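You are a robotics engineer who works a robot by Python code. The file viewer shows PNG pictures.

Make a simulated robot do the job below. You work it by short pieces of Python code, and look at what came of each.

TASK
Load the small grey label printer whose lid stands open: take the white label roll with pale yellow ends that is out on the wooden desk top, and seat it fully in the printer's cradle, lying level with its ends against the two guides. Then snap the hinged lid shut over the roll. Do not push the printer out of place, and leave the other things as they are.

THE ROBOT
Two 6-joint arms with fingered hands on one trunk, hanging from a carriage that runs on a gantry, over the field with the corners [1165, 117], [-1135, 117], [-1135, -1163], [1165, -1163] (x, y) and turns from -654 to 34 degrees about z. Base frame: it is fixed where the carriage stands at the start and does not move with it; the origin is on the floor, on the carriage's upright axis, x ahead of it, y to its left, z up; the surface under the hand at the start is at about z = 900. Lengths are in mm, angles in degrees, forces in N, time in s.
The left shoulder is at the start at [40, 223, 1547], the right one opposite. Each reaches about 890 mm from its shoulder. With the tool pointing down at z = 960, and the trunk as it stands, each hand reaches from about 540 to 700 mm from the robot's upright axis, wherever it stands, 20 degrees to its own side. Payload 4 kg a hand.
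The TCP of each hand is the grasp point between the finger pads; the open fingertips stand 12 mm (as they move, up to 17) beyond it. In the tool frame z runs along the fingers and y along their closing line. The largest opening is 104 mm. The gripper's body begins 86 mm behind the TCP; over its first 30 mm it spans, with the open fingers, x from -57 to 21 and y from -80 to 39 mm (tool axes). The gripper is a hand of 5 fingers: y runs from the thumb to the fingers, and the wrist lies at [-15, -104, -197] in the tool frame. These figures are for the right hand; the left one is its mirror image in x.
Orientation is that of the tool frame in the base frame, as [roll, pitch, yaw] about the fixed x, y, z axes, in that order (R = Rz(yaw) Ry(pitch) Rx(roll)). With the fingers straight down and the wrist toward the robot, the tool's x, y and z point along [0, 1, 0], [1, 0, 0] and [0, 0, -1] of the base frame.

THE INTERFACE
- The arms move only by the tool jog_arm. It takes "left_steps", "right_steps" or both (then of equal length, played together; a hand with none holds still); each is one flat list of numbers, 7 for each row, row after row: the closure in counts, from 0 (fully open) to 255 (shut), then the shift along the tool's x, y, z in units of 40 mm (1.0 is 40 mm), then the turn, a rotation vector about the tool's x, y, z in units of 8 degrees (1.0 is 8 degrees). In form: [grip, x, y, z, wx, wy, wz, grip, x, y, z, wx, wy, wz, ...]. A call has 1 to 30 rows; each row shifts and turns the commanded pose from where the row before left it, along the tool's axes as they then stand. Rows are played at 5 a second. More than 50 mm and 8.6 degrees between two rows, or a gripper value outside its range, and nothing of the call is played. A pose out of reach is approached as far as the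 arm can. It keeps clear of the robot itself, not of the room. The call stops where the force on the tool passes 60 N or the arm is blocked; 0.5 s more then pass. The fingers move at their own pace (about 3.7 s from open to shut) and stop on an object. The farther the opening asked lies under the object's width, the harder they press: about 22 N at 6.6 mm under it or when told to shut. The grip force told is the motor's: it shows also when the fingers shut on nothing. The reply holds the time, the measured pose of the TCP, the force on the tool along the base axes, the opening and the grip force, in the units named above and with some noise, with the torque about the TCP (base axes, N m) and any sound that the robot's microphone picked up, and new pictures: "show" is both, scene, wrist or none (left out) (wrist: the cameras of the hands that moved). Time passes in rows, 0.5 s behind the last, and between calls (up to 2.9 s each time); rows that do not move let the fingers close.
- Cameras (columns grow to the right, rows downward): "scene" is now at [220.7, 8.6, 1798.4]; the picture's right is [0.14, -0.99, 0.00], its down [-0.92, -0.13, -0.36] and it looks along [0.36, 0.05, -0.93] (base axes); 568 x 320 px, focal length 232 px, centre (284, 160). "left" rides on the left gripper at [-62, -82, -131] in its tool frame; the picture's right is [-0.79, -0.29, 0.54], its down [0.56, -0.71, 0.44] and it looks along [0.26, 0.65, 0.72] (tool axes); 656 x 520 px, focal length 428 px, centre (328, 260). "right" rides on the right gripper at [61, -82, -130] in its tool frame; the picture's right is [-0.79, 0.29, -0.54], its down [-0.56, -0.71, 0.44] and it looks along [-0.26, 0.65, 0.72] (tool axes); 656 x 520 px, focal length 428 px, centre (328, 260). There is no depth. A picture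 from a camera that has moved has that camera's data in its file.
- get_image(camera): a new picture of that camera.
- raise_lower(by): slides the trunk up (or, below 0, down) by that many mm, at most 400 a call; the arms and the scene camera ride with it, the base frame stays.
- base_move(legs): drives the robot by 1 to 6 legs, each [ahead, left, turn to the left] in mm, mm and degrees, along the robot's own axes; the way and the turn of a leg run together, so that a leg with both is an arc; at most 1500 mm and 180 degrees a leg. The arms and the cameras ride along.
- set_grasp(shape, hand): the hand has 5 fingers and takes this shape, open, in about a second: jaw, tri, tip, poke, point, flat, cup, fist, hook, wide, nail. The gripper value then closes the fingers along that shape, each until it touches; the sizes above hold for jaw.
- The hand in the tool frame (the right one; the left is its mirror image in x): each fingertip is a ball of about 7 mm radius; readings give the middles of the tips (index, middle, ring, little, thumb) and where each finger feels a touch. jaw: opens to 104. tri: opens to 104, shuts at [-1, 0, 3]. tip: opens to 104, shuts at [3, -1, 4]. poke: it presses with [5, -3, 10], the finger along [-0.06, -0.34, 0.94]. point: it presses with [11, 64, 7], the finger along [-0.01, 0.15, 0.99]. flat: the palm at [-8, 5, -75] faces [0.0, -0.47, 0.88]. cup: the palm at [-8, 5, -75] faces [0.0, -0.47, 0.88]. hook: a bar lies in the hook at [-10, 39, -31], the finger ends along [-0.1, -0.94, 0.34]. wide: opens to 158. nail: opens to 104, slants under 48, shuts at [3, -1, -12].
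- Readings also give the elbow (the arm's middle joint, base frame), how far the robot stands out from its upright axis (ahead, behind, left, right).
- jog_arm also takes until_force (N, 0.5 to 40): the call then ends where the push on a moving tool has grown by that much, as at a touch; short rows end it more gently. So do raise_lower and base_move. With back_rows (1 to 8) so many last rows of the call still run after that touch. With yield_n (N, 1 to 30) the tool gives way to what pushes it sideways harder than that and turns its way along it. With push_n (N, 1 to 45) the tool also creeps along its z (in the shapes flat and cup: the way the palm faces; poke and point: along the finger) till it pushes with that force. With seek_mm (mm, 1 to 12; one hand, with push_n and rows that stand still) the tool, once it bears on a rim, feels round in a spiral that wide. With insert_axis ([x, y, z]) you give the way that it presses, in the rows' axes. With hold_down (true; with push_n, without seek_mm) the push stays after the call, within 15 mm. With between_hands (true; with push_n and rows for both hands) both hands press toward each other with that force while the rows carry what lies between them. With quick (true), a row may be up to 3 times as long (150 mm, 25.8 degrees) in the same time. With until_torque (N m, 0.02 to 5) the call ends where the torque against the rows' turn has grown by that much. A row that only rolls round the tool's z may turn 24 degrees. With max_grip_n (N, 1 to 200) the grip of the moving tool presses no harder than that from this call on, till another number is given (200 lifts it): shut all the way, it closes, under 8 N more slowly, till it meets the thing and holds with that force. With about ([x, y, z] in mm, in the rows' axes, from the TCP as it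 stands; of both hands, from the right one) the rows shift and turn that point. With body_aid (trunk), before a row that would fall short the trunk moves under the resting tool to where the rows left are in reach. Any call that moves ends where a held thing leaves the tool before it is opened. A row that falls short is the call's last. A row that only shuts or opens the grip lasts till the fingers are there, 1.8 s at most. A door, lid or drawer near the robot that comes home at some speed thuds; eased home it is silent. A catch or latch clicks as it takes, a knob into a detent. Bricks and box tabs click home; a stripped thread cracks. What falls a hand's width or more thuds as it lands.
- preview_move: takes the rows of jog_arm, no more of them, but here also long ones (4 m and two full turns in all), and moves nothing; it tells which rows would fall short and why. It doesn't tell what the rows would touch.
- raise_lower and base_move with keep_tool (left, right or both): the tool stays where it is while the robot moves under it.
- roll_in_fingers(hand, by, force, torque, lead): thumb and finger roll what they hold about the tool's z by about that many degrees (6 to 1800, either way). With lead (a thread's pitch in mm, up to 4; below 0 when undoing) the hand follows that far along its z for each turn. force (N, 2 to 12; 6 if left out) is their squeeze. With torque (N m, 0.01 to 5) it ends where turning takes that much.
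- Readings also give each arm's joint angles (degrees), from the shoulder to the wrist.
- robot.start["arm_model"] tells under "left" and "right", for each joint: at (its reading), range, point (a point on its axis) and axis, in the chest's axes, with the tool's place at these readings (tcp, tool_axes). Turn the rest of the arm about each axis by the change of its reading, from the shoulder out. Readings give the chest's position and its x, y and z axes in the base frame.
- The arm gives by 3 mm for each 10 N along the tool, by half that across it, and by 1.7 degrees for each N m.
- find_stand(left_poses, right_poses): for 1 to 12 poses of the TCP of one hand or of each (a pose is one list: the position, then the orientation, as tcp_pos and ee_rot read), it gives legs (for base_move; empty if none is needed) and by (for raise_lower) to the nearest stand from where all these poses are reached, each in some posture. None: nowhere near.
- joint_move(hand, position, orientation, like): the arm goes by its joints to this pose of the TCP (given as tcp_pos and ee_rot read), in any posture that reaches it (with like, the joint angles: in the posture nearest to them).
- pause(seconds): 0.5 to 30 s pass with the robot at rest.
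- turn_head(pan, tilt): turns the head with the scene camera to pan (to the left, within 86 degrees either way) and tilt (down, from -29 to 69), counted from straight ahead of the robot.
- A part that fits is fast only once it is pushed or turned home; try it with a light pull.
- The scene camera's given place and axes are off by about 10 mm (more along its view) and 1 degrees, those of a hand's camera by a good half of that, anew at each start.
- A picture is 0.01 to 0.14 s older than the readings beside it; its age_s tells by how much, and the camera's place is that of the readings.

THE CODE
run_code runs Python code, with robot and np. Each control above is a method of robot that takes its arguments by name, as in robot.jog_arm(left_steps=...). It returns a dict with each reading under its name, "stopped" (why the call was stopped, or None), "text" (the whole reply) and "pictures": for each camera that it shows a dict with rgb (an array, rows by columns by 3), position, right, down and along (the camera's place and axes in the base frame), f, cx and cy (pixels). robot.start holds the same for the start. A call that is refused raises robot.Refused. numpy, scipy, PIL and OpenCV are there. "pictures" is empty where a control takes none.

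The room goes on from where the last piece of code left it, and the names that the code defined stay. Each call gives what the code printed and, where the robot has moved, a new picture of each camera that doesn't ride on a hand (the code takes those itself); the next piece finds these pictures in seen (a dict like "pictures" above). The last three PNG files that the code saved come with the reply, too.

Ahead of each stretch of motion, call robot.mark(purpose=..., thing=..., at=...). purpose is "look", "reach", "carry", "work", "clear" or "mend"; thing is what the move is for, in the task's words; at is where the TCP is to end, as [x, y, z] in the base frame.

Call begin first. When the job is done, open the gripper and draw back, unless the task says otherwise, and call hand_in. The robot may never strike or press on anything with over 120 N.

Request:
begin()

```text
The code runs in /workdir/runs/start0.
clock: 0.0
left_tcp_pos: [423.7, 306.5, 1190.3]
left_ee_rot: [-179.9, 0.0, 90.0]
left_contact_force: [-0.1, 0.6, -0.5]
left_moment: [-0.04, -0.01, -0.02]
left_finger_gap: 103.5
left_finger_force: 0.0
left_shape: jaw
left_fingertips: [[-10.7, 57.7, 2.7], [10.1, 58.7, 4.1], [30.7, 58.6, -0.3], [56.1, 55.2, -18.1], [-0.4, -58.5, 1.6]]
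left_joint angles: [-2.8, 13.3, 0.0, 132.6, 10.2, -92.0, 9.0]
left_elbow: [55.3, 303.5, 1209.8]
right_tcp_pos: [605.9, -154.6, 981.8]
right_ee_rot: [-179.9, 0.0, 90.0]
right_contact_force: [0.4, -0.2, 0.1]
right_moment: [0.02, 0.0, 0.0]
right_finger_gap: 103.5
right_finger_force: 0.1
right_shape: jaw
right_fingertips: [[11.0, 57.4, 2.7], [-10.5, 59.3, 4.1], [-30.5, 59.4, -0.6], [-54.6, 54.9, -17.9], [0.3, -59.0, 2.0]]
right_joint angles: [22.3, -12.5, 0.0, 58.5, -17.3, -44.7, 9.3]
right_elbow: [194.1, -147.7, 1247.4]
trunk travel left (down, up): [-720.0, 80.0]
robot x, y, heading: [0.5, 3.3, -0.0]
stands out: [682.0, 94.0, 368.0, 289.0]
chest position: [0.1, 0.1, 1547.5]
chest axes: [[1.0, 0.0, 0.0], [0.0, 1.0, 0.0], [0.0, 0.0, 1.0]]
head pan, tilt: [8.1, 68.8]
at 0 s; pictures: scene
```

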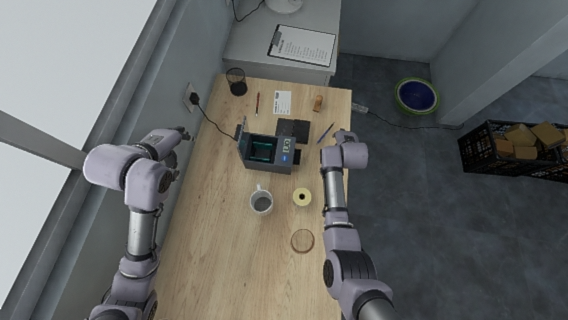

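```python
from PIL import Image
import json
print({k:(v if k not in('pictures','text') else None) for k,v in robot.start.items()})
def save(p,name,crop=None,s=1):
    im=Image.fromarray(np.asarray(p['rgb']).astype(np.uint8))
    if crop: im=im.crop(crop)
    if s!=1: im=im.resize((int(im.width*s),int(im.height*s)),Image.BICUBIC)
    im.save(name)
P={}
for c in ['scene','left','right']:
    r=robot.get_image(camera=c)
    P[c]=r['pictures'][c]
    print(c,{k:v for k,v in P[c].items() if k!='rgb'})
save(P['scene'],'s.png',(200,70,380,270),5)
save(P['left'],'l.png',None,1.5)
save(P['right'],'r.png',None,1.5)
```

```text
{'stopped': None, 'text': None, 'clock': 0.0, 'left_tcp_pos': [423.7, 306.5, 1190.3], 'left_ee_rot': [-179.9, 0.0, 90.0], 'left_contact_force': [-0.1, 0.6, -0.5], 'left_moment': [-0.04, -0.01, -0.02], 'left_finger_gap': 103.5, 'left_finger_force': 0.0, 'left_shape': 'jaw', 'left_fingertips': [[-10.7, 57.7, 2.7], [10.1, 58.7, 4.1], [30.7, 58.6, -0.3], [56.1, 55.2, -18.1], [-0.4, -58.5, 1.6]], 'left_joint angles': [-2.8, 13.3, 0.0, 132.6, 10.2, -92.0, 9.0], 'left_elbow': [55.3, 303.5, 1209.8], 'right_tcp_pos': [605.9, -154.6, 981.8], 'right_ee_rot': [-179.9, 0.0, 90.0], 'right_contact_force': [0.4, -0.2, 0.1], 'right_moment': [0.02, 0.0, 0.0], 'right_finger_gap': 103.5, 'right_finger_force': 0.1, 'right_shape': 'jaw', 'right_fingertips': [[11.0, 57.4, 2.7], [-10.5, 59.3, 4.1], [-30.5, 59.4, -0.6], [-54.6, 54.9, -17.9], [0.3, -59.0, 2.0]], 'right_joint angles': [22.3, -12.5, 0.0, 58.5, -17.3, -44.7, 9.3], 'right_elbow': [194.1, -147.7, 1247.4], 'trunk travel left (down, up)': [-720.0, 80.0], 'robot x, y, heading': [0.5, 3.3, -0.0], 'stands out': [682.0, 94.0, 368.0, 289.0], 'chest position': [0.1, 0.1, 1547.5], 'chest axes': [[1.0, 0.0, 0.0], [0.0, 1.0, 0.0],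 [0.0, 0.0, 1.0]], 'head pan, tilt': [8.1, 68.8], 'pictures': None, 'arm_model': {'left': {'at': [-2.81, 13.29, 0.0, 132.64, 10.18, -92.03, 8.97], 'range': [[-66.0, 170.0], [-23.0, 147.0], [0.0, 0.0], [2.0, 144.0], [-164.0, 164.0], [-115.0, 115.0], [-172.0, 172.0]], 'point': [[40.0, 152.4, 0.0], [40.0, 223.0, 0.0], [35.1, 246.7, -100.3], [53.8, 302.1, -336.0], [149.0, 291.8, -297.1], [317.9, 320.9, -160.5], [351.0, 320.9, -204.5]], 'axis': [[0.0, -1.0, 0.0], [0.9988, 0.0, -0.049], [0.0, 0.0, 0.0], [-0.0113, -0.9732, -0.2297], [-0.7671, 0.1557, -0.6224], [-0.1245, -0.9878, -0.0937], [-0.6018, 0.0001, 0.7986]], 'slides': [False, False, False, False, False, False, False], 'tcp': [422.4, 305.9, -357.8], 'tool_axes': [[0.0001, 1.0, 0.0], [1.0, -0.0001, 0.0], [0.0, 0.0, -1.0]]}, 'right': {'at': [22.26, -12.51, 0.0, 58.45, -17.31, -44.69, 9.27], 'range': [[-66.0, 170.0], [-23.0, 147.0], [0.0, 0.0], [2.0, 144.0], [-164.0, 164.0], [-115.0, 115.0], [-172.0, 172.0]], 'point': [[40.0, -152.3, 0.0], [40.0, -223.0, 0.0], [78.2, -200.6, -93.3], [195.3, -148.5, -299.4], [287.2, -131.7, -343.6], [501.6, -169.6, -369.0], [534.7, -169.6, -412.9]], 'axis': [[0.0, -1.0, 0.0], [-0.9255, 0.0, -0.3788], [0.0, 0.0, 0.0], [0.082, -0.9763, -0.2004], [0.9822, 0.1133, -0.1499], [0.1286, -0.987, 0.0968], [0.6018, 0.0001, -0.7986]], 'slides': [False, False, False, False, False, False, False], 'tcp': [606.0, -154.6, -566.2], 'tool_axes': [[0.0, 1.0, 0.0002], [1.0, 0.0, 0.0], [0.0, 0.0002, -1.0]]}}}
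scene {'position': array([ 220.7,    8.6, 1798.4]), 'right': array([ 0.1402, -0.9901,  0.    ]), 'down': array([-0.9228, -0.1307, -0.3624]), 'along': array([ 0.3588,  0.0508, -0.932 ]), 'f': 231.9, 'cx': 284.0, 'cy': 160.0, 'age_s': 0.042}
left {'position': array([ 340.6,  243.1, 1320.7]), 'right': array([-0.2869, -0.7894, -0.5427]), 'down': array([-0.7073,  0.5567, -0.4357]), 'along': array([ 0.646 ,  0.2589, -0.718 ]), 'f': 427.6, 'cx': 328.0, 'cy': 260.0, 'age_s': 0.04}
right {'position': array([ 524.9,  -93.4, 1112.4]), 'right': array([ 0.2893, -0.7881,  0.5432]), 'down': array([-0.7047, -0.5594, -0.4363]), 'along': array([ 0.6478, -0.2567, -0.7172]), 'f': 427.6, 'cx': 328.0, 'cy': 260.0, 'age_s': 0.046}
at 0 s; pictures: s.png, l.png, r.png
```

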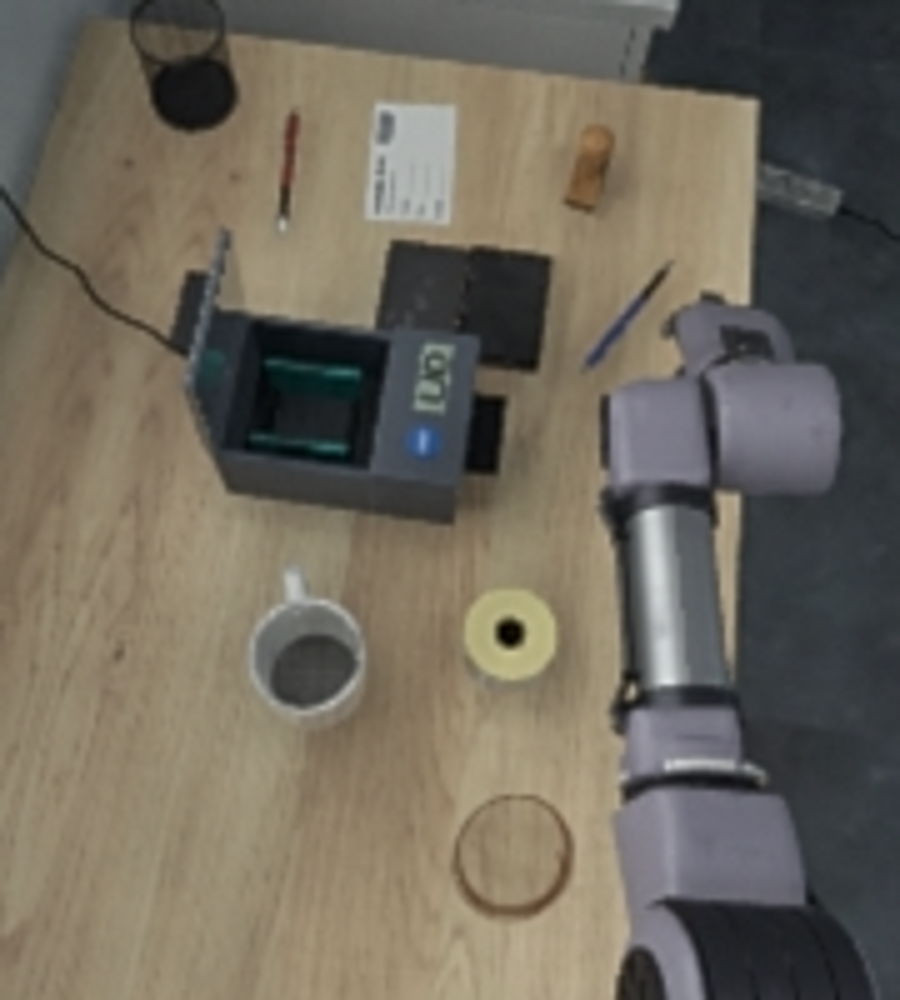

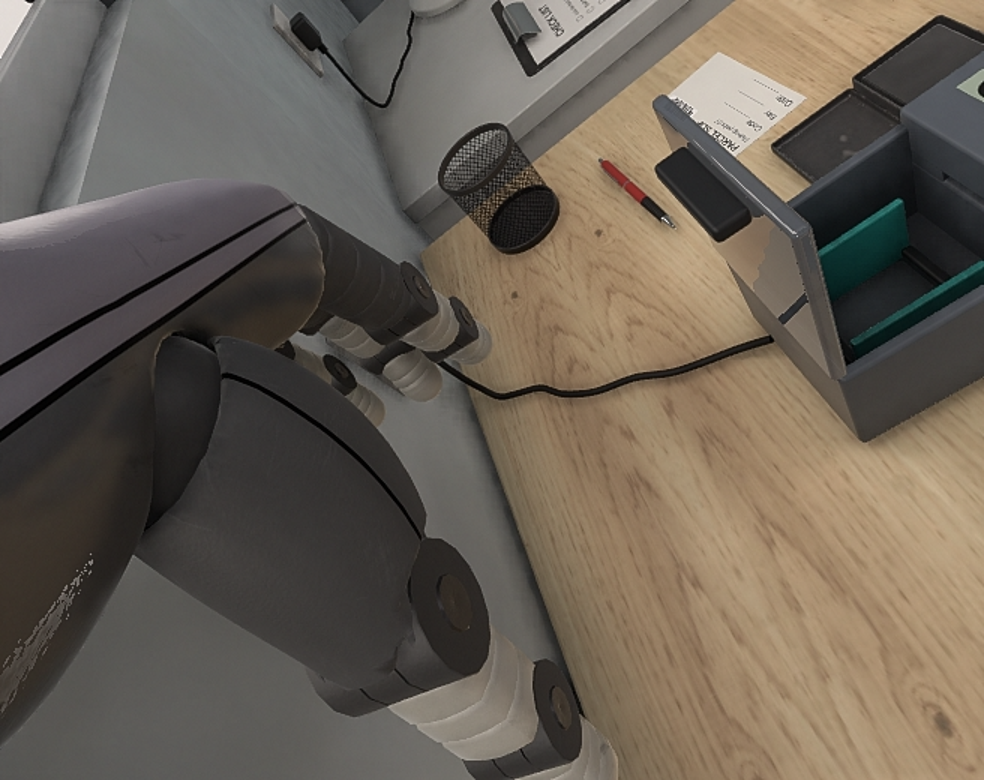

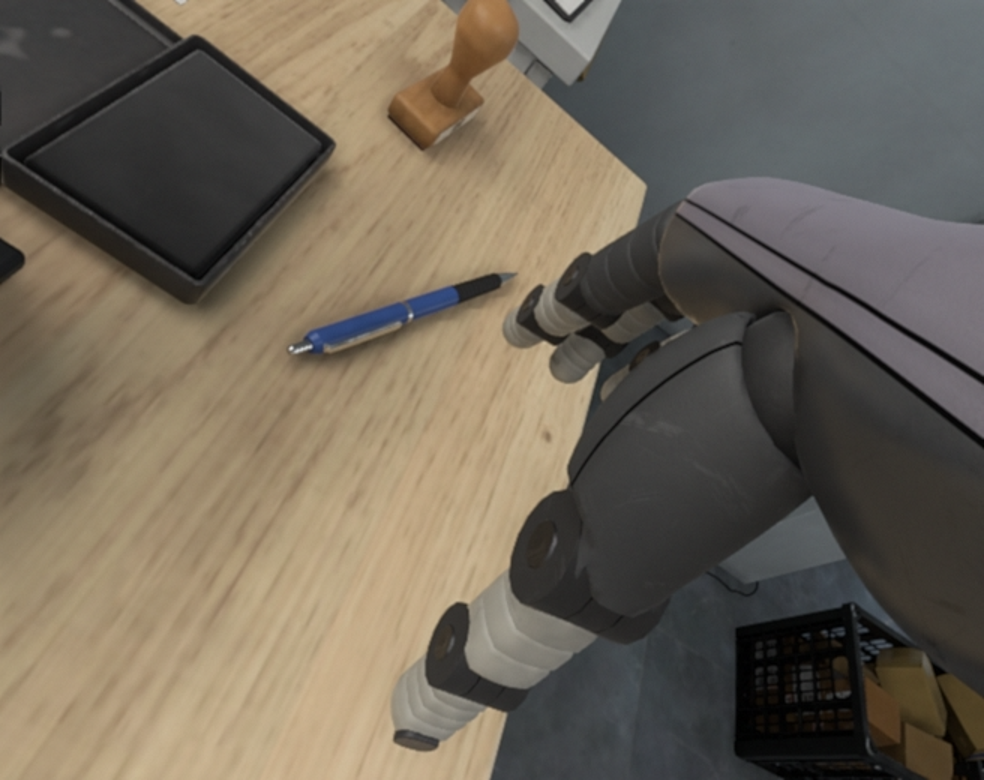

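```python
import cv2
def avg(c,n=8):
    L=[robot.get_image(camera=c)['pictures'][c] for _ in range(n)]
    p=dict(L[-1]); p['rgb']=np.mean([np.asarray(q['rgb'],float) for q in L],0)
    for k in ['position','right','down','along']: p[k]=np.mean([q[k] for q in L],0)
    return p
def ray(p,u,v):
    d=p['along']+p['right']*(u-p['cx'])/p['f']+p['down']*(v-p['cy'])/p['f']; return d/np.linalg.norm(d)
def onz(p,u,v,z):
    d=ray(p,u,v); return p['position']+d*(z-p['position'][2])/d[2]
def proj(p,X):
    d=np.asarray(X,float)-p['position']; w=d@p['along']
    return np.stack([p['cx']+p['f']*(d@p['right'])/w,p['cy']+p['f']*(d@p['down'])/w],-1)
def tri(*obs):
    A=np.zeros((3,3));b=np.zeros(3)
    for p,u,v in obs:
        d=ray(p,u,v);M=np.eye(3)-np.outer(d,d);A+=M;b+=M@p['position']
    X=np.linalg.solve(A,b)
    return X.round(1),[ (proj(p,X)-[u,v]).round(1) for p,u,v in obs]
from PIL import ImageDraw
def zoom(p,name,crop,s,gamma=1.0,step=10,pts=None,lines=None):
    a=np.clip(np.asarray(p['rgb'],float)/255,0,1)**gamma*255
    im=Image.fromarray(a.astype(np.uint8)).crop(crop)
    im=im.resize((int(im.width*s),int(im.height*s)),Image.BICUBIC)
    d=ImageDraw.Draw(im)
    for x in range((crop[0]//step+1)*step,crop[2],step):
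        X=(x-crop[0])*s; d.line([X,0,X,6],fill='red'); d.text((X+2,6),str(x),fill='red')
    for y in range((crop[1]//step+1)*step,crop[3],step):
        Y=(y-crop[1])*s; d.line([0,Y,6,Y],fill='red'); d.text((8,Y-5),str(y),fill='red')
    if pts is not None:
        for X in pts:
            u,v=(proj(p,X)-crop[:2])*s; d.ellipse([u-2,v-2,u+2,v+2],outline='red')
    if lines is not None:
        for L in lines:
            q=(proj(p,np.array(L))-crop[:2])*s; d.line([tuple(x) for x in q],fill='yellow')
    im.save(name)
S0=avg('scene',12);L0=avg('left',6);R0=avg('right',4)
zoom(S0,'s.png',(228,108,318,183),12,0.6)
zoom(S0,'s2.png',(245,175,325,225),12,1)
zoom(L0,'l.png',(416,0,656,310),4,0.65,20)
```

```text
at 0 s; pictures: s.png, s2.png, l.png
```

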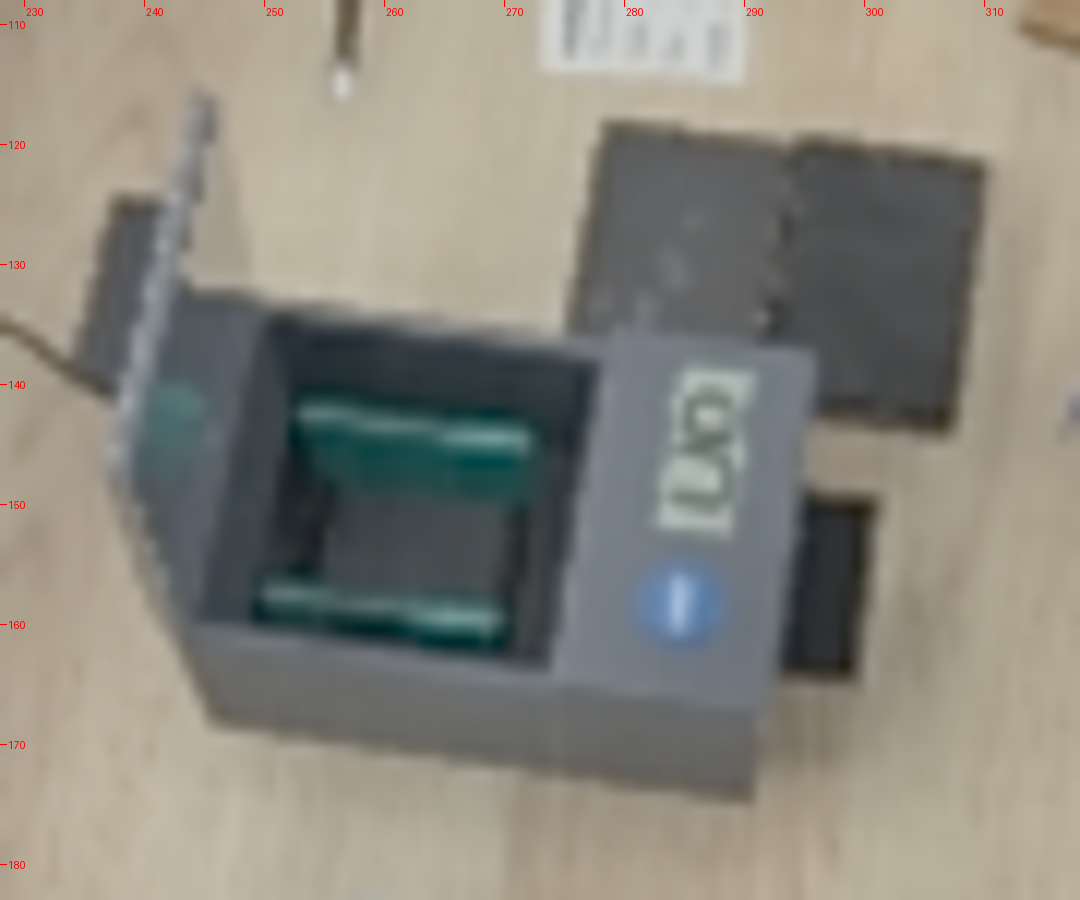

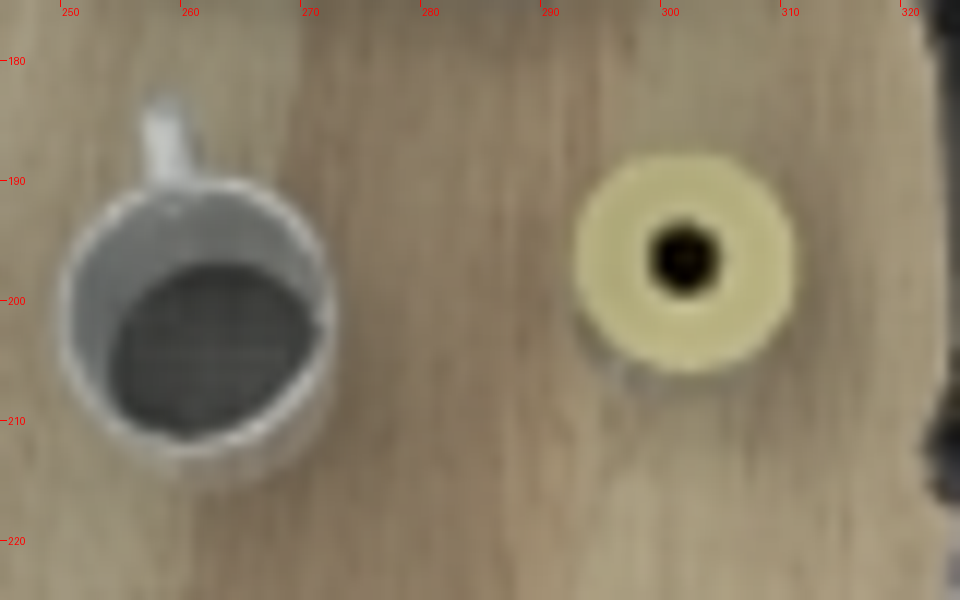

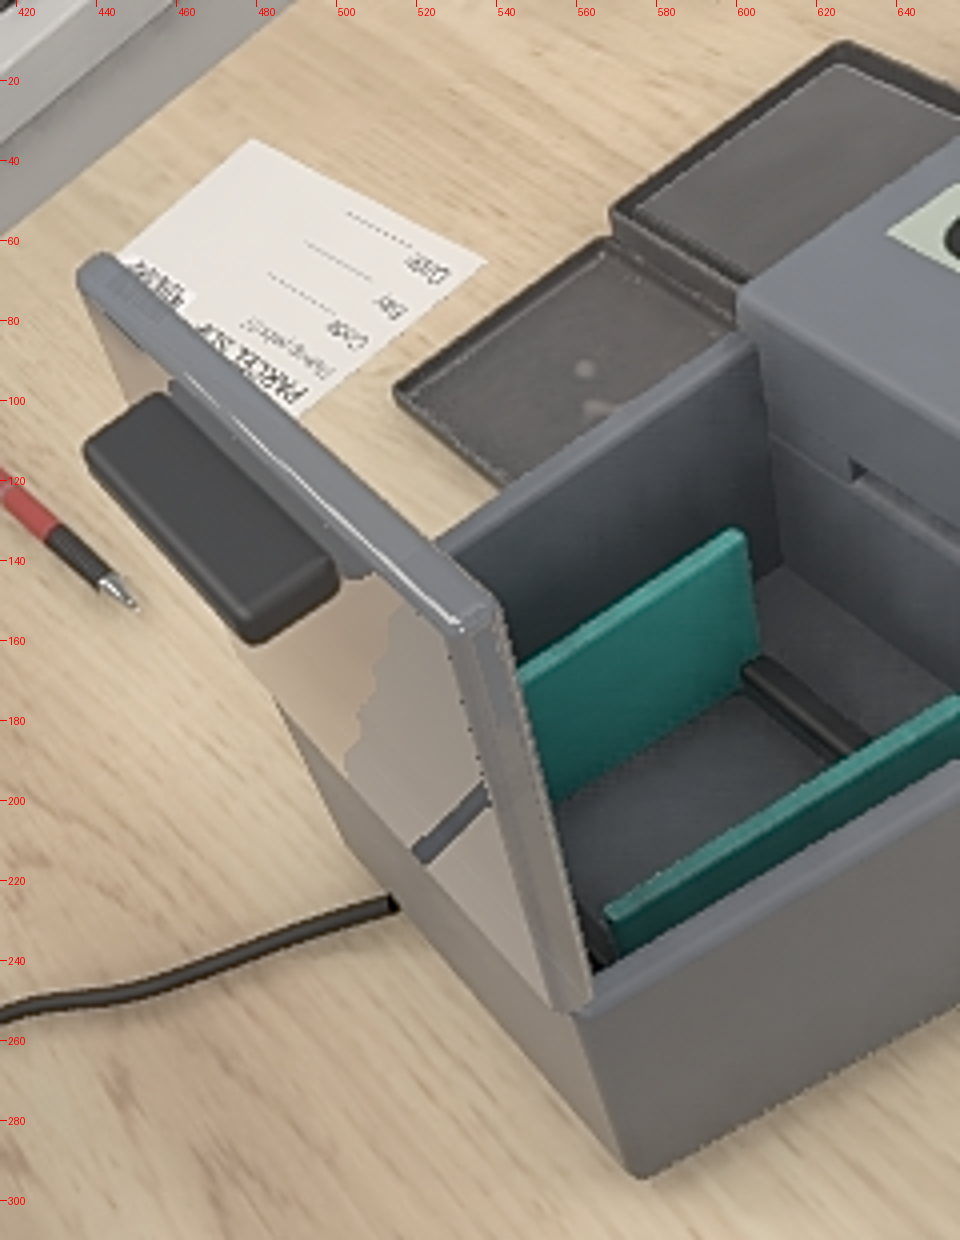

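```python
pairs={'nearrear_bot':((245.5,168.2),(576.5,294.5)),'nearrear_top':((243.8,160.1),(561,253.8)),'block_far':((278.8,135.3),(600.5,72)),
'farguide_front':((272.3,144.2),(600.2,133.2)),'nearguide_rear':((249.5,157.3),(568,228.7)),'lid_far':((244.9,115.9),(439,65.5)),'lid_near':((238,146.5),(535.5,153.7)),
'paper':((289.8,114.8),(538,65.5)),'paper2':((291.2,91),(479,34.7)),'padlid':((278.4,118),(514.2,97.5)),'pad1':((294.2,119.2),(568.5,52.5)),'pad2':((310.3,121.3),(627.2,10)),'pen':((256.4,116.5),(450.5,152))}
for k,(a,b) in pairs.items(): print(k,*tri((S0,*a),(L0,*b)))
print(tri((R0,130,23.3),(L0,568.5,52.5)),tri((R0,223.3,95.3),(L0,627.2,10)))
print(tri((R0,130,23.3),(S0,294.2,119.2)),tri((R0,223.3,95.3),(S0,310.3,121.3)))
print('deskcorner',tri((R0,431,124),(S0,351.8,90)))
print('bluepen',tri((R0,192,234),(S0,317,144.2)),tri((R0,345,183),(S0,334.8,122)))
for z in (900,940,950,960):
    print(z,onz(S0,302.1,196.7,z),onz(S0,292.8,196.7,z)-onz(S0,311.3,196.7,z))
print('mug',onz(S0,261.4,201.2,990),onz(S0,250,201.2,990)-onz(S0,273,201.2,990),onz(S0,258.5,183.5,980))
for n,uv,z in [('front bot',(290.7,174.7),900),('rear bot',(245.5,168.2),900),('front top near',(291.2,167),985),('front top far',(296,137),985)]: print(n,onz(S0,*uv,z))
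```

```text
nearrear_bot [483.1 192.6 969. ] [array([0. , 0.9]), array([-3.6, -3.2])]
nearrear_top [ 493.1  191.4 1024.1] [array([0.2, 1.4]), array([-6.4, -4.5])]
block_far [ 606.1   80.7 1029. ] [array([0.5, 1.4]), array([-7.1, -2.6])]
farguide_front [580.7 102.8 997.1] [array([0.4, 1.6]), array([-7.3, -3.4])]
nearguide_rear [ 510.2  175.1 1016.4] [array([0.2, 1.2]), array([-5.5, -3.5])]
lid_far [ 609.8  189.8 1129.1] [array([1.6, 2. ]), array([-12.1,  -1.7])]
lid_near [ 493.8  189.8 1135.2] [array([0.9, 2.2]), array([-14. ,  -5.8])]
paper [759.1  56.2 931.2] [array([0.7, 1.6]), array([-6.4, -1.8])]
paper2 [887.4  64.6 924.4] [array([1.2, 1.9]), array([-7.1, -1.3])]
padlid [732.8 101.9 937.5] [array([0.8, 1.6]), array([-6.4, -1.9])]
pad1 [731.4  34.6 945.8] [array([0.7, 1.6]), array([-6.5, -2. ])]
pad2 [732.8 -33.1 943.3] [array([0.5, 1.4]), array([-6.2, -1.9])]
pen [726.3 194.2 935.3] [array([1.3, 2. ]), array([-8.3, -2.1])]
(array([756.2,  15.7, 920. ]), [array([-5.3,  6.2]), array([-1.7, -4. ])]) (array([751.6, -51.6, 924. ]), [array([-5.2,  5.6]), array([-1.5, -4.3])])
(array([772.9,  32.1, 903.8]), [array([-18. ,  -0.1]), array([ 2. , -1.5])]) (array([761.5, -41. , 916.2]), [array([-16.3,  -3.6]), array([ 2.3, -0.8])])
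deskcorner (array([ 952.4, -210.8,  909.7]), [array([-2.7, -3.1]), array([0.9, 0.3])])
bluepen (array([660.2, -79.1, 907.7]), [array([-18.3,  -0. ]), array([ 2., -1.])]) (array([ 756.8, -141.8,  931.2]), [array([-7.1, -6.8]), array([1.5, 0.4])])
900 [423.83708195 -34.22676696 900.        ] [-10.15634896  71.72468693   0.        ]
940 [414.79268827 -32.31996523 940.        ] [-9.70415177 68.53124584  0.        ]
950 [412.53158985 -31.8432648  950.        ] [-9.59110247 67.73288556  0.        ]
960 [410.27049144 -31.36656436 960.        ] [-9.47805317 66.93452529  0.        ]
mug [367.70499822 109.26245643 990.        ] [-11.28169171  79.67191842   0.        ] [431.79562322 132.30551606 980.        ]
front bot [507.02498828  21.68528957 900.        ]
rear bot [508.71393898 208.8110738  900.        ]
front top near [509.93522508  22.50052509 985.        ]
front top far [636.06935223  19.97304461 985.        ]
at 0 s; pictures: none, as the robot has not moved
```

```python
from scipy.spatial.transform import Rotation as Rot
from scipy.optimize import least_squares
def RM(rpy): return Rot.from_euler('xyz',rpy,degrees=True).as_matrix()
def pose(r,h='right'): return np.array(r[h+'_tcp_pos'],float),RM(r[h+'_ee_rot'])
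r=robot.get_image(camera='right'); print(r.keys()); print(r['text'])
st=robot.start
for h,p in (('right',R0),('left',L0)):
    t,R=pose(st,h)
    tips=np.array(st[h+'_fingertips'])@R.T+t
    print(h,proj(p,tips).round(1), R.T@(p['position']-t), R.T@p['right'],R.T@p['down'],R.T@p['along'])
    zoom(p,h+'.png',(230,150,460,520),3.2,0.7,20,pts=tips)
```

```text
dict_keys(['stopped', 'text', 'taken', 'pictures'])
taken
right [[343.4 235.7]
 [377.6 260.1]
 [414.9 278.8]
 [477.2 299.2]
 [267.7 521.5]] [  61.2         -81.22781651 -130.45842949] [-0.7881     0.2883515 -0.5437041] [-0.5594     -0.70393744  0.43752927] [-0.2567      0.64905076  0.71606828]
left [[307.3 233.9]
 [275.1 258.5]
 [237.6 278.2]
 [172.7 297.6]
 [377.8 513.2]] [ -63.4         -83.32746425 -130.2547646 ] [-0.7894     -0.28595237  0.54319991] [ 0.5567     -0.70653848  0.43693381] [0.2589     0.64725216 0.71687142]
at 0 s; pictures: right.png, left.png
```

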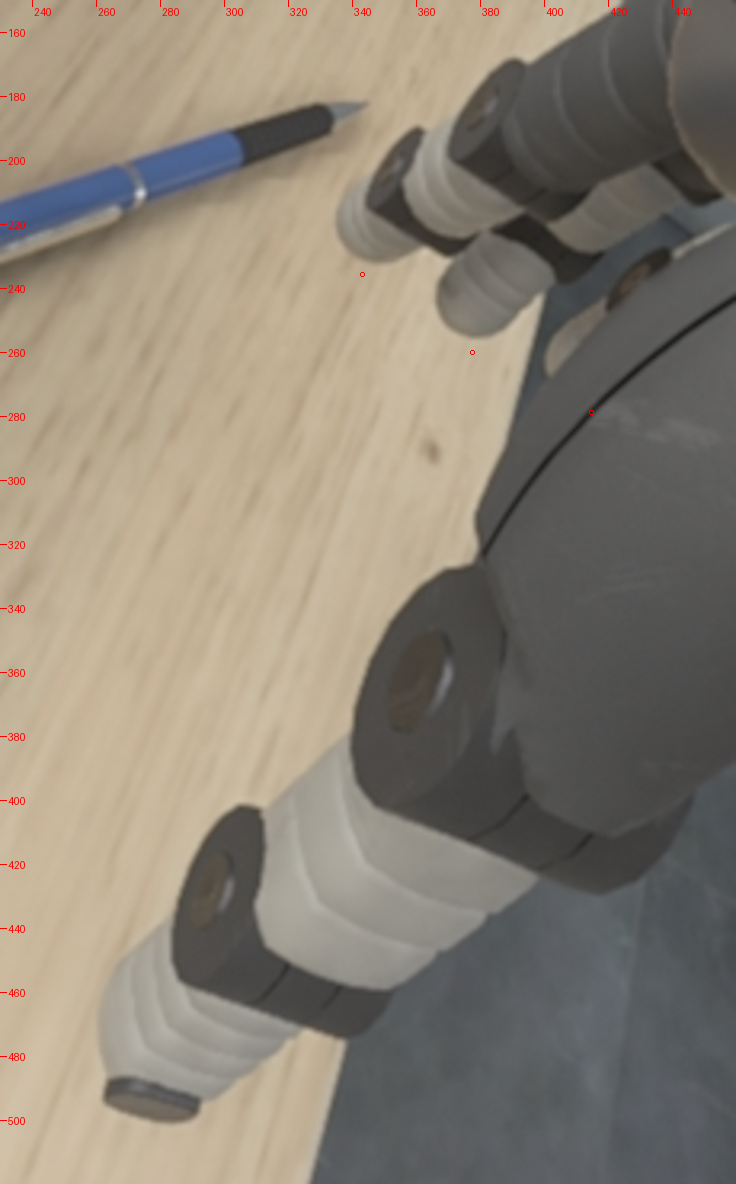

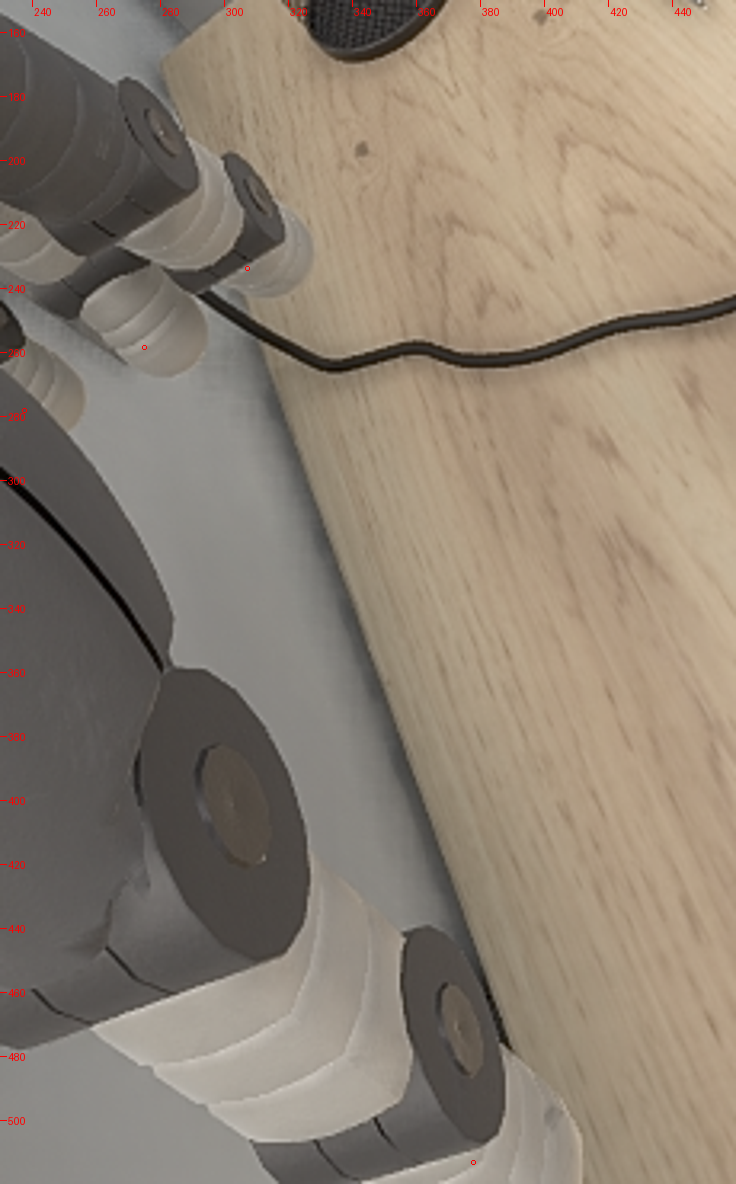

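```python
AM=st['arm_model']
def fk(q,h='right',full=False):
    m=AM[h]; R=np.eye(3); t=np.zeros(3); pts=[]
    for i in range(7):
        a=np.array(m['axis'][i]); p=np.array(m['point'][i]); pts.append(R@p+t)
        if np.linalg.norm(a)<.5: continue
        Ri=Rot.from_rotvec(a/np.linalg.norm(a)*np.radians(q[i]-m['at'][i])).as_matrix()
        t=t+R@(p-Ri@p); R=R@Ri
    out=(R@np.array(m['tcp'])+t,R@np.array(m['tool_axes']).T)
    return out+(np.array(pts),) if full else out
def ik(t,R,chest=(0,0,1547.5),h='right',q0=None,head=0):
    m=AM[h]; idx=[0,1,3,4,5,6]; lo=np.array(m['range'])[idx,0]; hi=np.array(m['range'])[idx,1]
    Rh=Rot.from_euler('z',head,degrees=True).as_matrix()
    tt=Rh.T@(np.array(t)-chest); RR=Rh.T@R
    def f(x):
        q=np.zeros(7);q[idx]=x; a,B=fk(q,h)
        return np.r_[a-tt,Rot.from_matrix(RR.T@B).as_rotvec()*300]
    x0=np.clip(np.array(q0 if q0 is not None else m['at'],float)[idx],lo+.1,hi-.1)
    s=least_squares(f,x0,bounds=(lo,hi)); q=np.zeros(7);q[idx]=s.x
    return q.round(0),round(np.linalg.norm(s.fun),1)
def Rgrasp(a,hd,th):
    a=np.array(a,float);hd=np.array(hd,float);th=np.radians(th)
    z=hd*np.cos(th)-a*np.sin(th); x=a*np.cos(th)+hd*np.sin(th)
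    return np.stack([x,np.cross(z,x),z],1)
def cs(d): return np.cos(np.radians(d)),np.sin(np.radians(d))
for th in (30,40):
    for psi in (0,30,60,90,120):
        c,s=cs(psi); print('pick',th,psi,ik([412,-32,940],Rgrasp([0,0,1],[c,s,0],th)))
    for ph in (0,10,20):
        c,s=cs(ph)
        for z in (950,1080): print('place',th,ph,z,ik([570,140,z],Rgrasp([-1,0,0],[0,s,-c],th),q0=[20,-10,0,80,-20,-45,100]))
# prelim bundle
def corr(p,x):
    B=np.stack([p['right'],p['down'],p['along']],1); B2=B@Rot.from_rotvec(np.radians(x[3:6])).as_matrix()
    q=dict(p); q['position']=p['position']+B@x[:3]; q['right'],q['down'],q['along']=B2.T; return q
obs=[]
for k,(a,b) in pairs.items(): obs+=[(k,'S',a),(k,'L',b)]
obs+=[('pad1','R',(130,23.3)),('pad2','R',(223.3,95.3)),('desk','R',(431,124)),('desk','S',(351.8,90)),('bp1','R',(192,234)),('bp1','S',(317,144.2)),('bp2','R',(345,183)),('bp2','S',(334.8,122)),('desk2','L',(280,169)),('desk2','S',(217,73.5))]
names=sorted({o[0] for o in obs}); cams={'S':S0,'L':L0,'R':R0}
X0=np.array([tri(*[(cams[c],*uv) for k,c,uv in obs if k==n])[0] for n in names])
tR,RR_=pose(st,'right'); tipsR=np.array(st['right_fingertips'])@RR_.T+tR
tL,RL_=pose(st,'left'); tipsL=np.array(st['left_fingertips'])@RL_.T+tL
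def res(x):
    C={'S':corr(S0,x[:6]),'L':corr(L0,x[6:12]),'R':corr(R0,x[12:18])}; X=dict(zip(names,x[18:].reshape(-1,3)))
    r=[(proj(C[c],X[k])-uv)/(0.5 if c=='S' else 1.5) for k,c,uv in obs]
    r+=[x[:3]/10,x[3:6]/1,x[6:9]/6,x[9:12]/.6,x[12:15]/6,x[15:18]/.6]
    r+=[(proj(C['R'],tipsR[0])-[348,219])/3,(proj(C['R'],tipsR[1])-[379.5,242])/3,(proj(C['R'],tipsR[4])-[282,476])/8]
    r+=[(proj(C['L'],tipsL[0])-[314.5,229.5])/3,(proj(C['L'],tipsL[1])-[281.5,254.5])/3]
    r+=[np.array([X[k][2]-900 for k in('paper','paper2','desk','desk2','nearrear_bot')])/4]
    return np.concatenate(r)
s=least_squares(res,np.r_[np.zeros(18),X0.ravel()],loss='soft_l1')
print(s.x[:18].reshape(3,6).round(2),s.cost)
for n,X in zip(names,s.x[18:].reshape(-1,3)): print(n,X.round(1))
S1=corr(S0,s.x[:6]);L1=corr(L0,s.x[6:12]);xR=s.x[12:18]
print('roll',onz(S1,302.1,196.7,955),onz(S1,292.8,196.7,955)-onz(S1,311.3,196.7,955),'mug',onz(S1,261.4,201.2,990))
```

```text
pick 30 0 (array([ -7., -23.,   0.,  67.,  75.,  38.,  -5.]), np.float64(91.9))
pick 30 30 (array([-19., -23.,   0.,  86.,  85.,  10., -33.]), np.float64(19.7))
pick 30 60 (array([-16., -15.,   0.,  85.,  62., -17., -13.]), np.float64(0.0))
pick 30 90 (array([ -5.,  -4.,   0.,  78.,  69., -45., -20.]), np.float64(0.0))
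pick 30 120 (array([ 15.,  -0.,   0.,  54.,  71., -72., -35.]), np.float64(0.0))
place 30 0 950 (array([  40.,  -20.,    0.,    2., -121.,   20.,   36.]), np.float64(7.3))
place 30 0 1080 (array([  24.,  -23.,    0.,   59., -162.,   56.,   78.]), np.float64(4.1))
place 30 10 950 (array([ 38., -19.,   0.,   2., -99.,  26.,  19.]), np.float64(9.9))
place 30 10 1080 (array([  22.,  -21.,    0.,   57., -148.,   53.,   71.]), np.float64(0.0))
place 30 20 950 (array([ 37., -18.,   0.,   2., -87.,  34.,  11.]), np.float64(18.3))
place 30 20 1080 (array([  22.,  -19.,    0.,   53., -131.,   50.,   63.]), np.float64(0.0))
pick 40 0 (array([  -9.,  -23.,    0.,   57., -106.,  -42.,  172.]), np.float64(83.0))
pick 40 30 (array([-19., -23.,   0.,  88., 108.,  16., -61.]), np.float64(8.1))
pick 40 60 (array([-17., -22.,   0.,  86.,  25., -16.,  10.]), np.float64(0.0))
pick 40 90 (array([ -8.,  -9.,   0.,  84.,  50., -45., -13.]), np.float64(0.0))
pick 40 120 (array([  9.,  -3.,   0.,  67.,  58., -69., -31.]), np.float64(0.0))
place 40 0 950 (array([ 35., -23.,   0.,   6., -95.,  14.,   3.]), np.float64(0.6))
place 40 0 1080 (array([  19.,  -23.,    0.,   62., -157.,   48.,   66.]), np.float64(13.2))
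place 40 10 950 (array([ 36., -22.,   0.,   2., -76.,  23., -11.]), np.float64(3.8))
place 40 10 1080 (array([  17.,  -22.,    0.,   61., -144.,   44.,   60.]), np.float64(0.0))
place 40 20 950 (array([ 34., -20.,   0.,   2., -70.,  33., -11.]), np.float64(13.3))
place 40 20 1080 (array([  16.,  -21.,    0.,   56., -126.,   43.,   50.]), np.float64(0.0))
[[ 7.51  2.31  6.04  0.05  0.72 -0.54]
 [-2.64  1.9   1.96  0.04 -0.23 -0.21]
 [-3.08  8.44 -8.57 -0.12  0.22 -0.15]] 5.691543606701356
block_far [ 626.8   68.6 1000.8]
bp1 [656.3 -88.1 905.8]
bp2 [ 776.3 -157.5  906.4]
desk [ 966.7 -225.2  898.3]
desk2 [960.8 420.5 900.5]
farguide_front [602.7  90.6 961.1]
lid_far [ 625.7  184.4 1111. ]
lid_near [ 510.7  182.9 1105.6]
nearguide_rear [533.5 167.6 968.1]
nearrear_bot [508.9 186.9 900.7]
nearrear_top [516.4 185.4 971.3]
pad1 [759.7  19.8 913.5]
pad2 [758.9 -50.4 914.5]
padlid [760.4  91.6 904.4]
paper [786.6  43.9 900. ]
paper2 [915.   54.5 899.4]
pen [755.  189.1 898.6]
roll [414.05374748 -50.3948411  955.        ] [-9.99407012 66.93137413  0.        ] mug [369.48011097  89.64647953 990.        ]
at 0 s; pictures: none, as the robot has not moved
```

```python
rng_=np.array(AM['right']['range'])
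def margin(q):
    m=np.minimum(q-rng_[:,0],rng_[:,1]-q); return m[[0,1,3,4,5,6]].min()
th=35
for (bx,by,hd,dz) in [(0,0,0,-40),(0,0,0,-80),(0,30,0,-60),(30,30,0,-60),(0,30,0,-120),(30,-30,8,-60),(50,-80,15,-60),(80,-140,25,-60),(100,-170,32,-60),(50,-80,15,-120),(80,-140,25,-120)]:
    ch=np.array([bx,by,1547.5+dz]); c,s_=cs(hd)
    print((bx,by,hd,dz),'left hand ymax',round(by+s_*490+c*368),'lefthand',(np.array([bx+c*424-s_*306,by+s_*424+c*306])).round())
    for psi in (90,110):
        c2,s2=cs(psi); print('  pick',psi,*ik([414,-50,935],Rgrasp([0,0,1],[c2,s2,0],th),ch,head=hd))
    for ph in (10,):
        c2,s2=cs(ph)
        for z in (950,1060): print('  place',ph,z,*ik([570,130,z],Rgrasp([-1,0,0],[0,s2,-c2],th),ch,q0=[20,-10,0,60,-120,45,50],head=hd))
zoom(S0,'s.png',(0,0,568,320),2.2,0.8,50)
```

```text
(0, 0, 0, -40) left hand ymax 368 lefthand [424. 306.]
  pick 90 [ -9.  -5.   0.  91.  56. -49.  -9.] 0.0
  pick 110 [  2.  -1.   0.  80.  63. -66. -20.] 0.0
  place 10 950 [  25.  -18.    0.   32. -124.   33.   42.] 0.0
  place 10 1060 [  19.  -21.    0.   65. -148.   53.   69.] 0.0
(0, 0, 0, -80) left hand ymax 368 lefthand [424. 306.]
  pick 90 [-11.  -7.   0. 100.  50. -53.  -2.] 0.0
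  pick 110 [ -1.  -1.   0.  90.  60. -70. -12.] 0.0
  place 10 950 [  21.  -19.    0.   48. -137.   41.   56.] 0.0
  place 10 1060 [  19.  -23.    0.   73. -153.   59.   74.] 0.0
(0, 30, 0, -60) left hand ymax 398 lefthand [424. 336.]
  pick 90 [-10.  -1.   0.  96.  57. -51.  -5.] 0.0
  pick 110 [  0.   3.   0.  85.  66. -68. -16.] 0.0
  place 10 950 [  21.  -16.    0.   46. -131.   41.   51.] 0.0
  place 10 1060 [  18.  -19.    0.   72. -148.   59.   72.] 0.0
(30, 30, 0, -60) left hand ymax 398 lefthand [454. 336.]
  pick 90 [-15.  -1.   0. 100.  58. -50.  -6.] 0.0
  pick 110 [ -5.   4.   0.  91.  66. -68. -16.] 0.0
  place 10 950 [  14.  -17.    0.   55. -135.   44.   54.] 0.0
  place 10 1060 [  12.  -21.    0.   80. -150.   61.   72.] 0.0
(0, 30, 0, -120) left hand ymax 398 lefthand [424. 336.]
  pick 90 [-13.  -2.   0. 108.  50. -57.   5.] 0.0
  pick 110 [ -2.   4.   0.  99.  62. -73.  -6.] 0.0
  place 10 950 [  18.  -17.    0.   62. -142.   51.   65.] 0.0
  place 10 1060 [  19.  -21.    0.   82. -153.   68.   79.] 0.0
(30, -30, 8, -60) left hand ymax 403 lefthand [407. 332.]
  pick 90 [-20.  -6.   0. 103.  52. -44.  -2.] 0.0
  pick 110 [-10.   1.   0.  96.  62. -61. -12.] 0.0
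  place 10 950 [  14.  -17.    0.   56. -137.   38.   60.] 0.0
  place 10 1060 [  12.  -20.    0.   81. -153.   56.   78.] 0.0
(50, -80, 15, -60) left hand ymax 402 lefthand [380. 325.]
  pick 90 [-25. -11.   0. 106.  47. -38.  -2.] 0.0
  pick 110 [-17.  -2.   0. 101.  58. -55.  -9.] 0.0
  place 10 950 [  11.  -17.    0.   60. -141.   33.   66.] 0.0
  place 10 1060 [   9.  -21.    0.   85. -158.   53.   84.] 0.0
(80, -140, 25, -60) left hand ymax 401 lefthand [335. 317.]
  pick 90 [-31. -18.   0. 108.  43. -29.  -1.] 0.0
  pick 110 [-24.  -7.   0. 106.  53. -46.  -7.] 0.0
  place 10 950 [   8.  -16.    0.   65. -148.   28.   79.] 0.0
  place 10 1060 [   6.  -20.    0.   89. -164.   49.   93.] 1.1
(100, -170, 32, -60) left hand ymax 402 lefthand [297. 314.]
  pick 90 [-34. -21.   0. 108.  41. -23.  -1.] 0.0
  pick 110 [-28.  -9.   0. 108.  51. -40.  -5.] 0.0
  place 10 950 [   6.  -15.    0.   70. -155.   27.   90.] 0.0
  place 10 1060 [   4.  -17.    0.   93. -164.   46.   99.] 11.7
(50, -80, 15, -120) left hand ymax 402 lefthand [380. 325.]
  pick 90 [-28. -15.   0. 118.  38. -46.   5.] 0.0
  pick 110 [-19.  -3.   0. 114.  52. -61.   0.] 0.0
  place 10 950 [   9.  -19.    0.   75. -152.   44.   78.] 0.0
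  place 10 1060 [  11.  -23.    0.   93. -162.   62.   89.] 2.9
(80, -140, 25, -120) left hand ymax 401 lefthand [335. 317.]
  pick 90 [-34. -23.   0. 119.  35. -38.   4.] 2.9
  pick 110 [-27. -10.   0. 118.  45. -53.   1.] 0.0
  place 10 950 [   6.  -18.    0.   80. -159.   40.   89.] 0.0
  place 10 1060 [   8.  -21.    0.   98. -164.   58.   96.] 14.6
at 0 s; pictures: s.png
```

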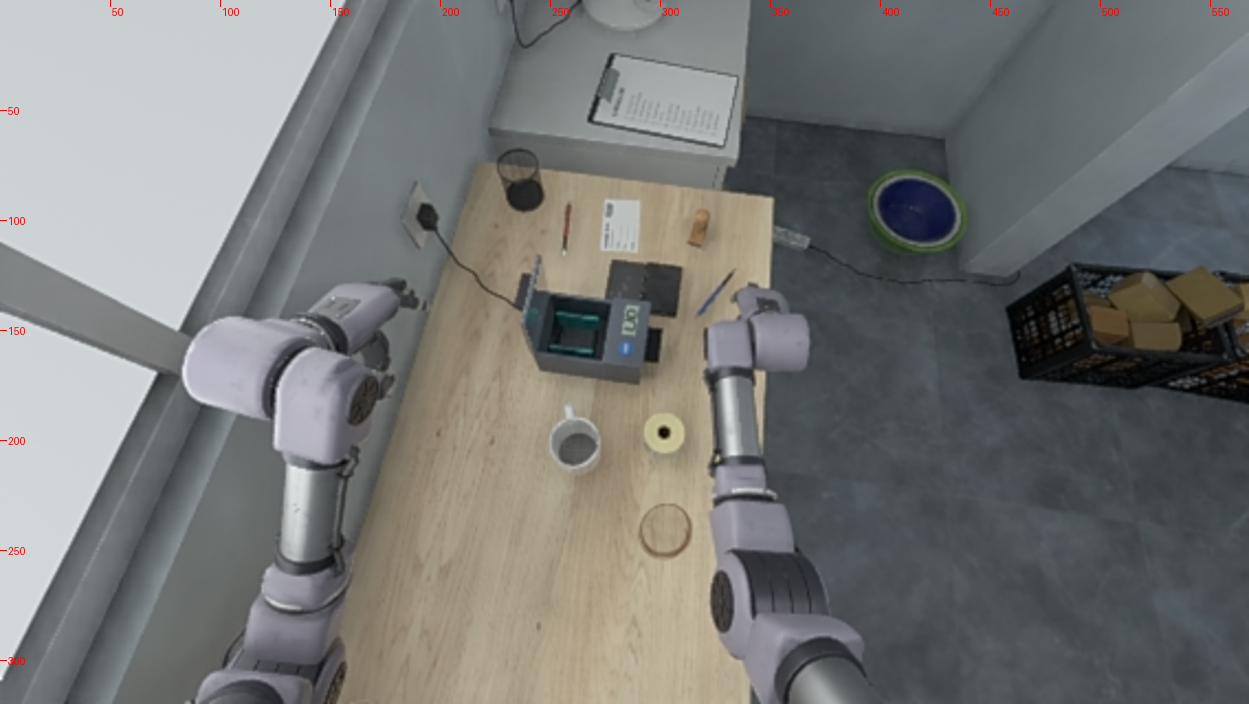

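```python
from scipy.spatial.transform import Slerp
from scipy.interpolate import PchipInterpolator
last=dict(st); grip={'right':0,'left':0}; shots=[]
def upd(r):
    global last
    last={**last,**{k:v for k,v in r.items()}}
    return r
def rep(r,h='right'):
    print('stopped',r['stopped']); 
    print('\n'.join(l for l in r['text'].split('\n') if not l.startswith('left_' if h=='right' else 'right_') and not l.startswith(('chest axes','head','stands','trunk tr'))))
def rows_of(poses,g,start):
    t,R=start; out=[]
    for i,(t2,R2) in enumerate(poses):
        gi=g[i] if hasattr(g,'__len__') else g
        out+=[float(gi)]+list(R.T@(t2-t)/40)+list(np.degrees(Rot.from_matrix(R.T@R2).as_rotvec())/8); t,R=t2,R2
    return [float(x) for x in out]
def path(start,wps,v=30,w=7,nmin=2):
    P_=[start]+[(np.array(a,float),b) for a,b in wps]
    d=[max(np.linalg.norm(b[0]-a[0])/v,np.degrees(Rot.from_matrix(a[1].T@b[1]).magnitude())/w,1e-3) for a,b in zip(P_,P_[1:])]
    T=np.r_[0,np.cumsum(d)]; f=PchipInterpolator(T,np.array([p[0] for p in P_])); sl=Slerp(T,Rot.from_matrix([p[1] for p in P_]))
    n=max(nmin,int(np.ceil(T[-1]+1.2))); ws=np.ones(n)
    if n>=3: ws[0]=ws[-1]=0.45
    u=np.clip(np.cumsum(ws)/ws.sum()*T[-1],0,T[-1])
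    return [(f(x),sl(x).as_matrix()) for x in u]
def go(wps,h='right',g=None,v=30,w=7,prev=False,**kw):
    s0=pose(last,h); ps=path(s0,wps,v,w)
    g0=grip[h]; g=g0 if g is None else g
    rows=rows_of(ps,g,s0)
    if prev: 
        r=robot.preview_move(**{h+'_steps':rows}); print(len(ps),r['text']); return r
    grip[h]=g
    r=upd(robot.jog_arm(**{h+'_steps':rows},**kw)); rep(r,h); return r
def shot(c='right',n=4):
    p=avg(c,n); p['cam']=c
    if c!='scene': p['tool']=pose(last,c); p['tips']=np.array(last[c+'_fingertips'])
    shots.append(p); return p
def housing(q,ch):
    _,_,pts=fk(q,'right',True); q2=np.array(q,float); a,R1=fk(q2); q2[5]+=1; a,R2=fk(q2)
    ax=Rot.from_matrix(R2@R1.T).as_rotvec(); ax/=np.linalg.norm(ax); e=pts[5]+ch+105*ax
    return (pts[5]+ch).round(),e.round(),round(e[2]-40*np.sqrt(1-ax[2]**2))
ch=np.array([0,0,1497.5])
for th in (25,30):
  for psi in (80,90,100,110):
    c,s_=cs(psi); q,e=ik([414,-50,935],Rgrasp([0,0,1],[c,s_,0],th),ch); print(th,psi,q,e,housing(q,ch))
c,s_=cs(100); Rp=Rgrasp([0,0,1],[c,s_,0],30)
pre=np.array([414,-50,935.])-Rp[:,2]*85+[0,0,50]
print(pre)
r=go([(pre,Rp)],prev=True)
robot.mark(purpose='reach',thing='white label roll',at=[414,-50,935])
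r=upd(robot.set_grasp(shape='tri',hand='right')); rep(r)
go([(pre,Rp)])
R1=shot(); save(R1,'r.png',None,1.6)
```

```text
25 80 [-13.  -4.   0.  91.  69. -40. -10.] 0.0 (array([ 276., -216., 1004.]), array([ 255., -246.,  906.]), 892)
25 90 [ -8.  -1.   0.  87.  73. -49. -13.] 0.0 (array([ 308., -233., 1005.]), array([ 289., -262.,  906.]), 893)
25 100 [ -2.   1.   0.  81.  75. -59. -17.] 0.0 (array([ 344., -248., 1005.]), array([ 325., -277.,  906.]), 893)
25 110 [  4.   2.   0.  74.  76. -68. -21.] 0.0 (array([ 377., -256., 1004.]), array([ 356., -285.,  905.]), 892)
30 80 [-13.  -7.   0.  94.  58. -40.  -6.] 0.0 (array([ 284., -207., 1024.]), array([ 269., -251.,  930.]), 912)
30 90 [ -9.  -3.   0.  90.  63. -49. -10.] 0.0 (array([ 308., -229., 1019.]), array([ 293., -272.,  924.]), 907)
30 100 [ -4.  -0.   0.  85.  67. -58. -14.] 0.0 (array([ 338., -248., 1017.]), array([ 322., -289.,  922.]), 905)
30 110 [  2.   1.   0.  79.  69. -67. -19.] 0.0 (array([ 373., -254., 1019.]), array([ 358., -293.,  923.]), 907)
[ 426.78261732 -122.49382522 1027.5       ]
10 every row is in reach
right fingertips at the last pose, as now bent (base frame): [[483.0, -104.0, 1035.0], [485.0, -114.0, 1016.0], [488.0, -128.0, 1000.0], [488.0, -155.0, 988.0], [368.0, -131.0, 1025.0]]
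stopped None
clock: 0.9
right_tcp_pos: [605.9, -154.7, 981.9]
right_ee_rot: [-179.9, 0.0, 90.0]
right_contact_force: [-0.1, 0.1, 0.6]
right_moment: [0.0, 0.02, 0.04]
right_finger_gap: 103.7
right_finger_force: 0.2
right_shape: tri
right_fingertips: [[11.0, 57.4, 2.7], [-10.5, 59.3, 4.1], [-25.7, -6.6, -50.0], [-41.8, -10.4, -55.0], [0.3, -59.0, 2.0]]
right_joint angles: [22.2, -12.5, 0.0, 58.5, -17.3, -44.7, 9.3]
right_elbow: [194.1, -147.7, 1247.4]
robot x, y, heading: [0.5, 3.3, -0.0]
chest position: [0.1, 0.1, 1547.5]
stopped None
clock: 3.4
right_tcp_pos: [427.4, -123.5, 1027.1]
right_ee_rot: [-179.7, -59.9, 99.5]
right_contact_force: [-0.5, -0.3, -0.3]
right_moment: [-0.01, 0.0, 0.02]
right_finger_gap: 103.7
right_finger_force: 0.0
right_shape: tri
right_fingertips: [[11.0, 57.4, 2.7], [-10.5, 59.3, 4.1], [-25.5, -7.6, -54.8], [-42.3, -10.5, -61.1], [-0.2, -60.1, 2.2]]
right_joint angles: [-3.5, 10.2, 0.0, 91.8, 73.8, -60.6, -7.1]
right_elbow: [49.6, -285.4, 1206.1]
right joints allow a turn about the tool's z of: [110.0, -70.0]
robot x, y, heading: [0.5, 3.3, -0.0]
chest position: [-0.0, -0.0, 1547.5]
at 3 s; pictures: scene, r.png
```

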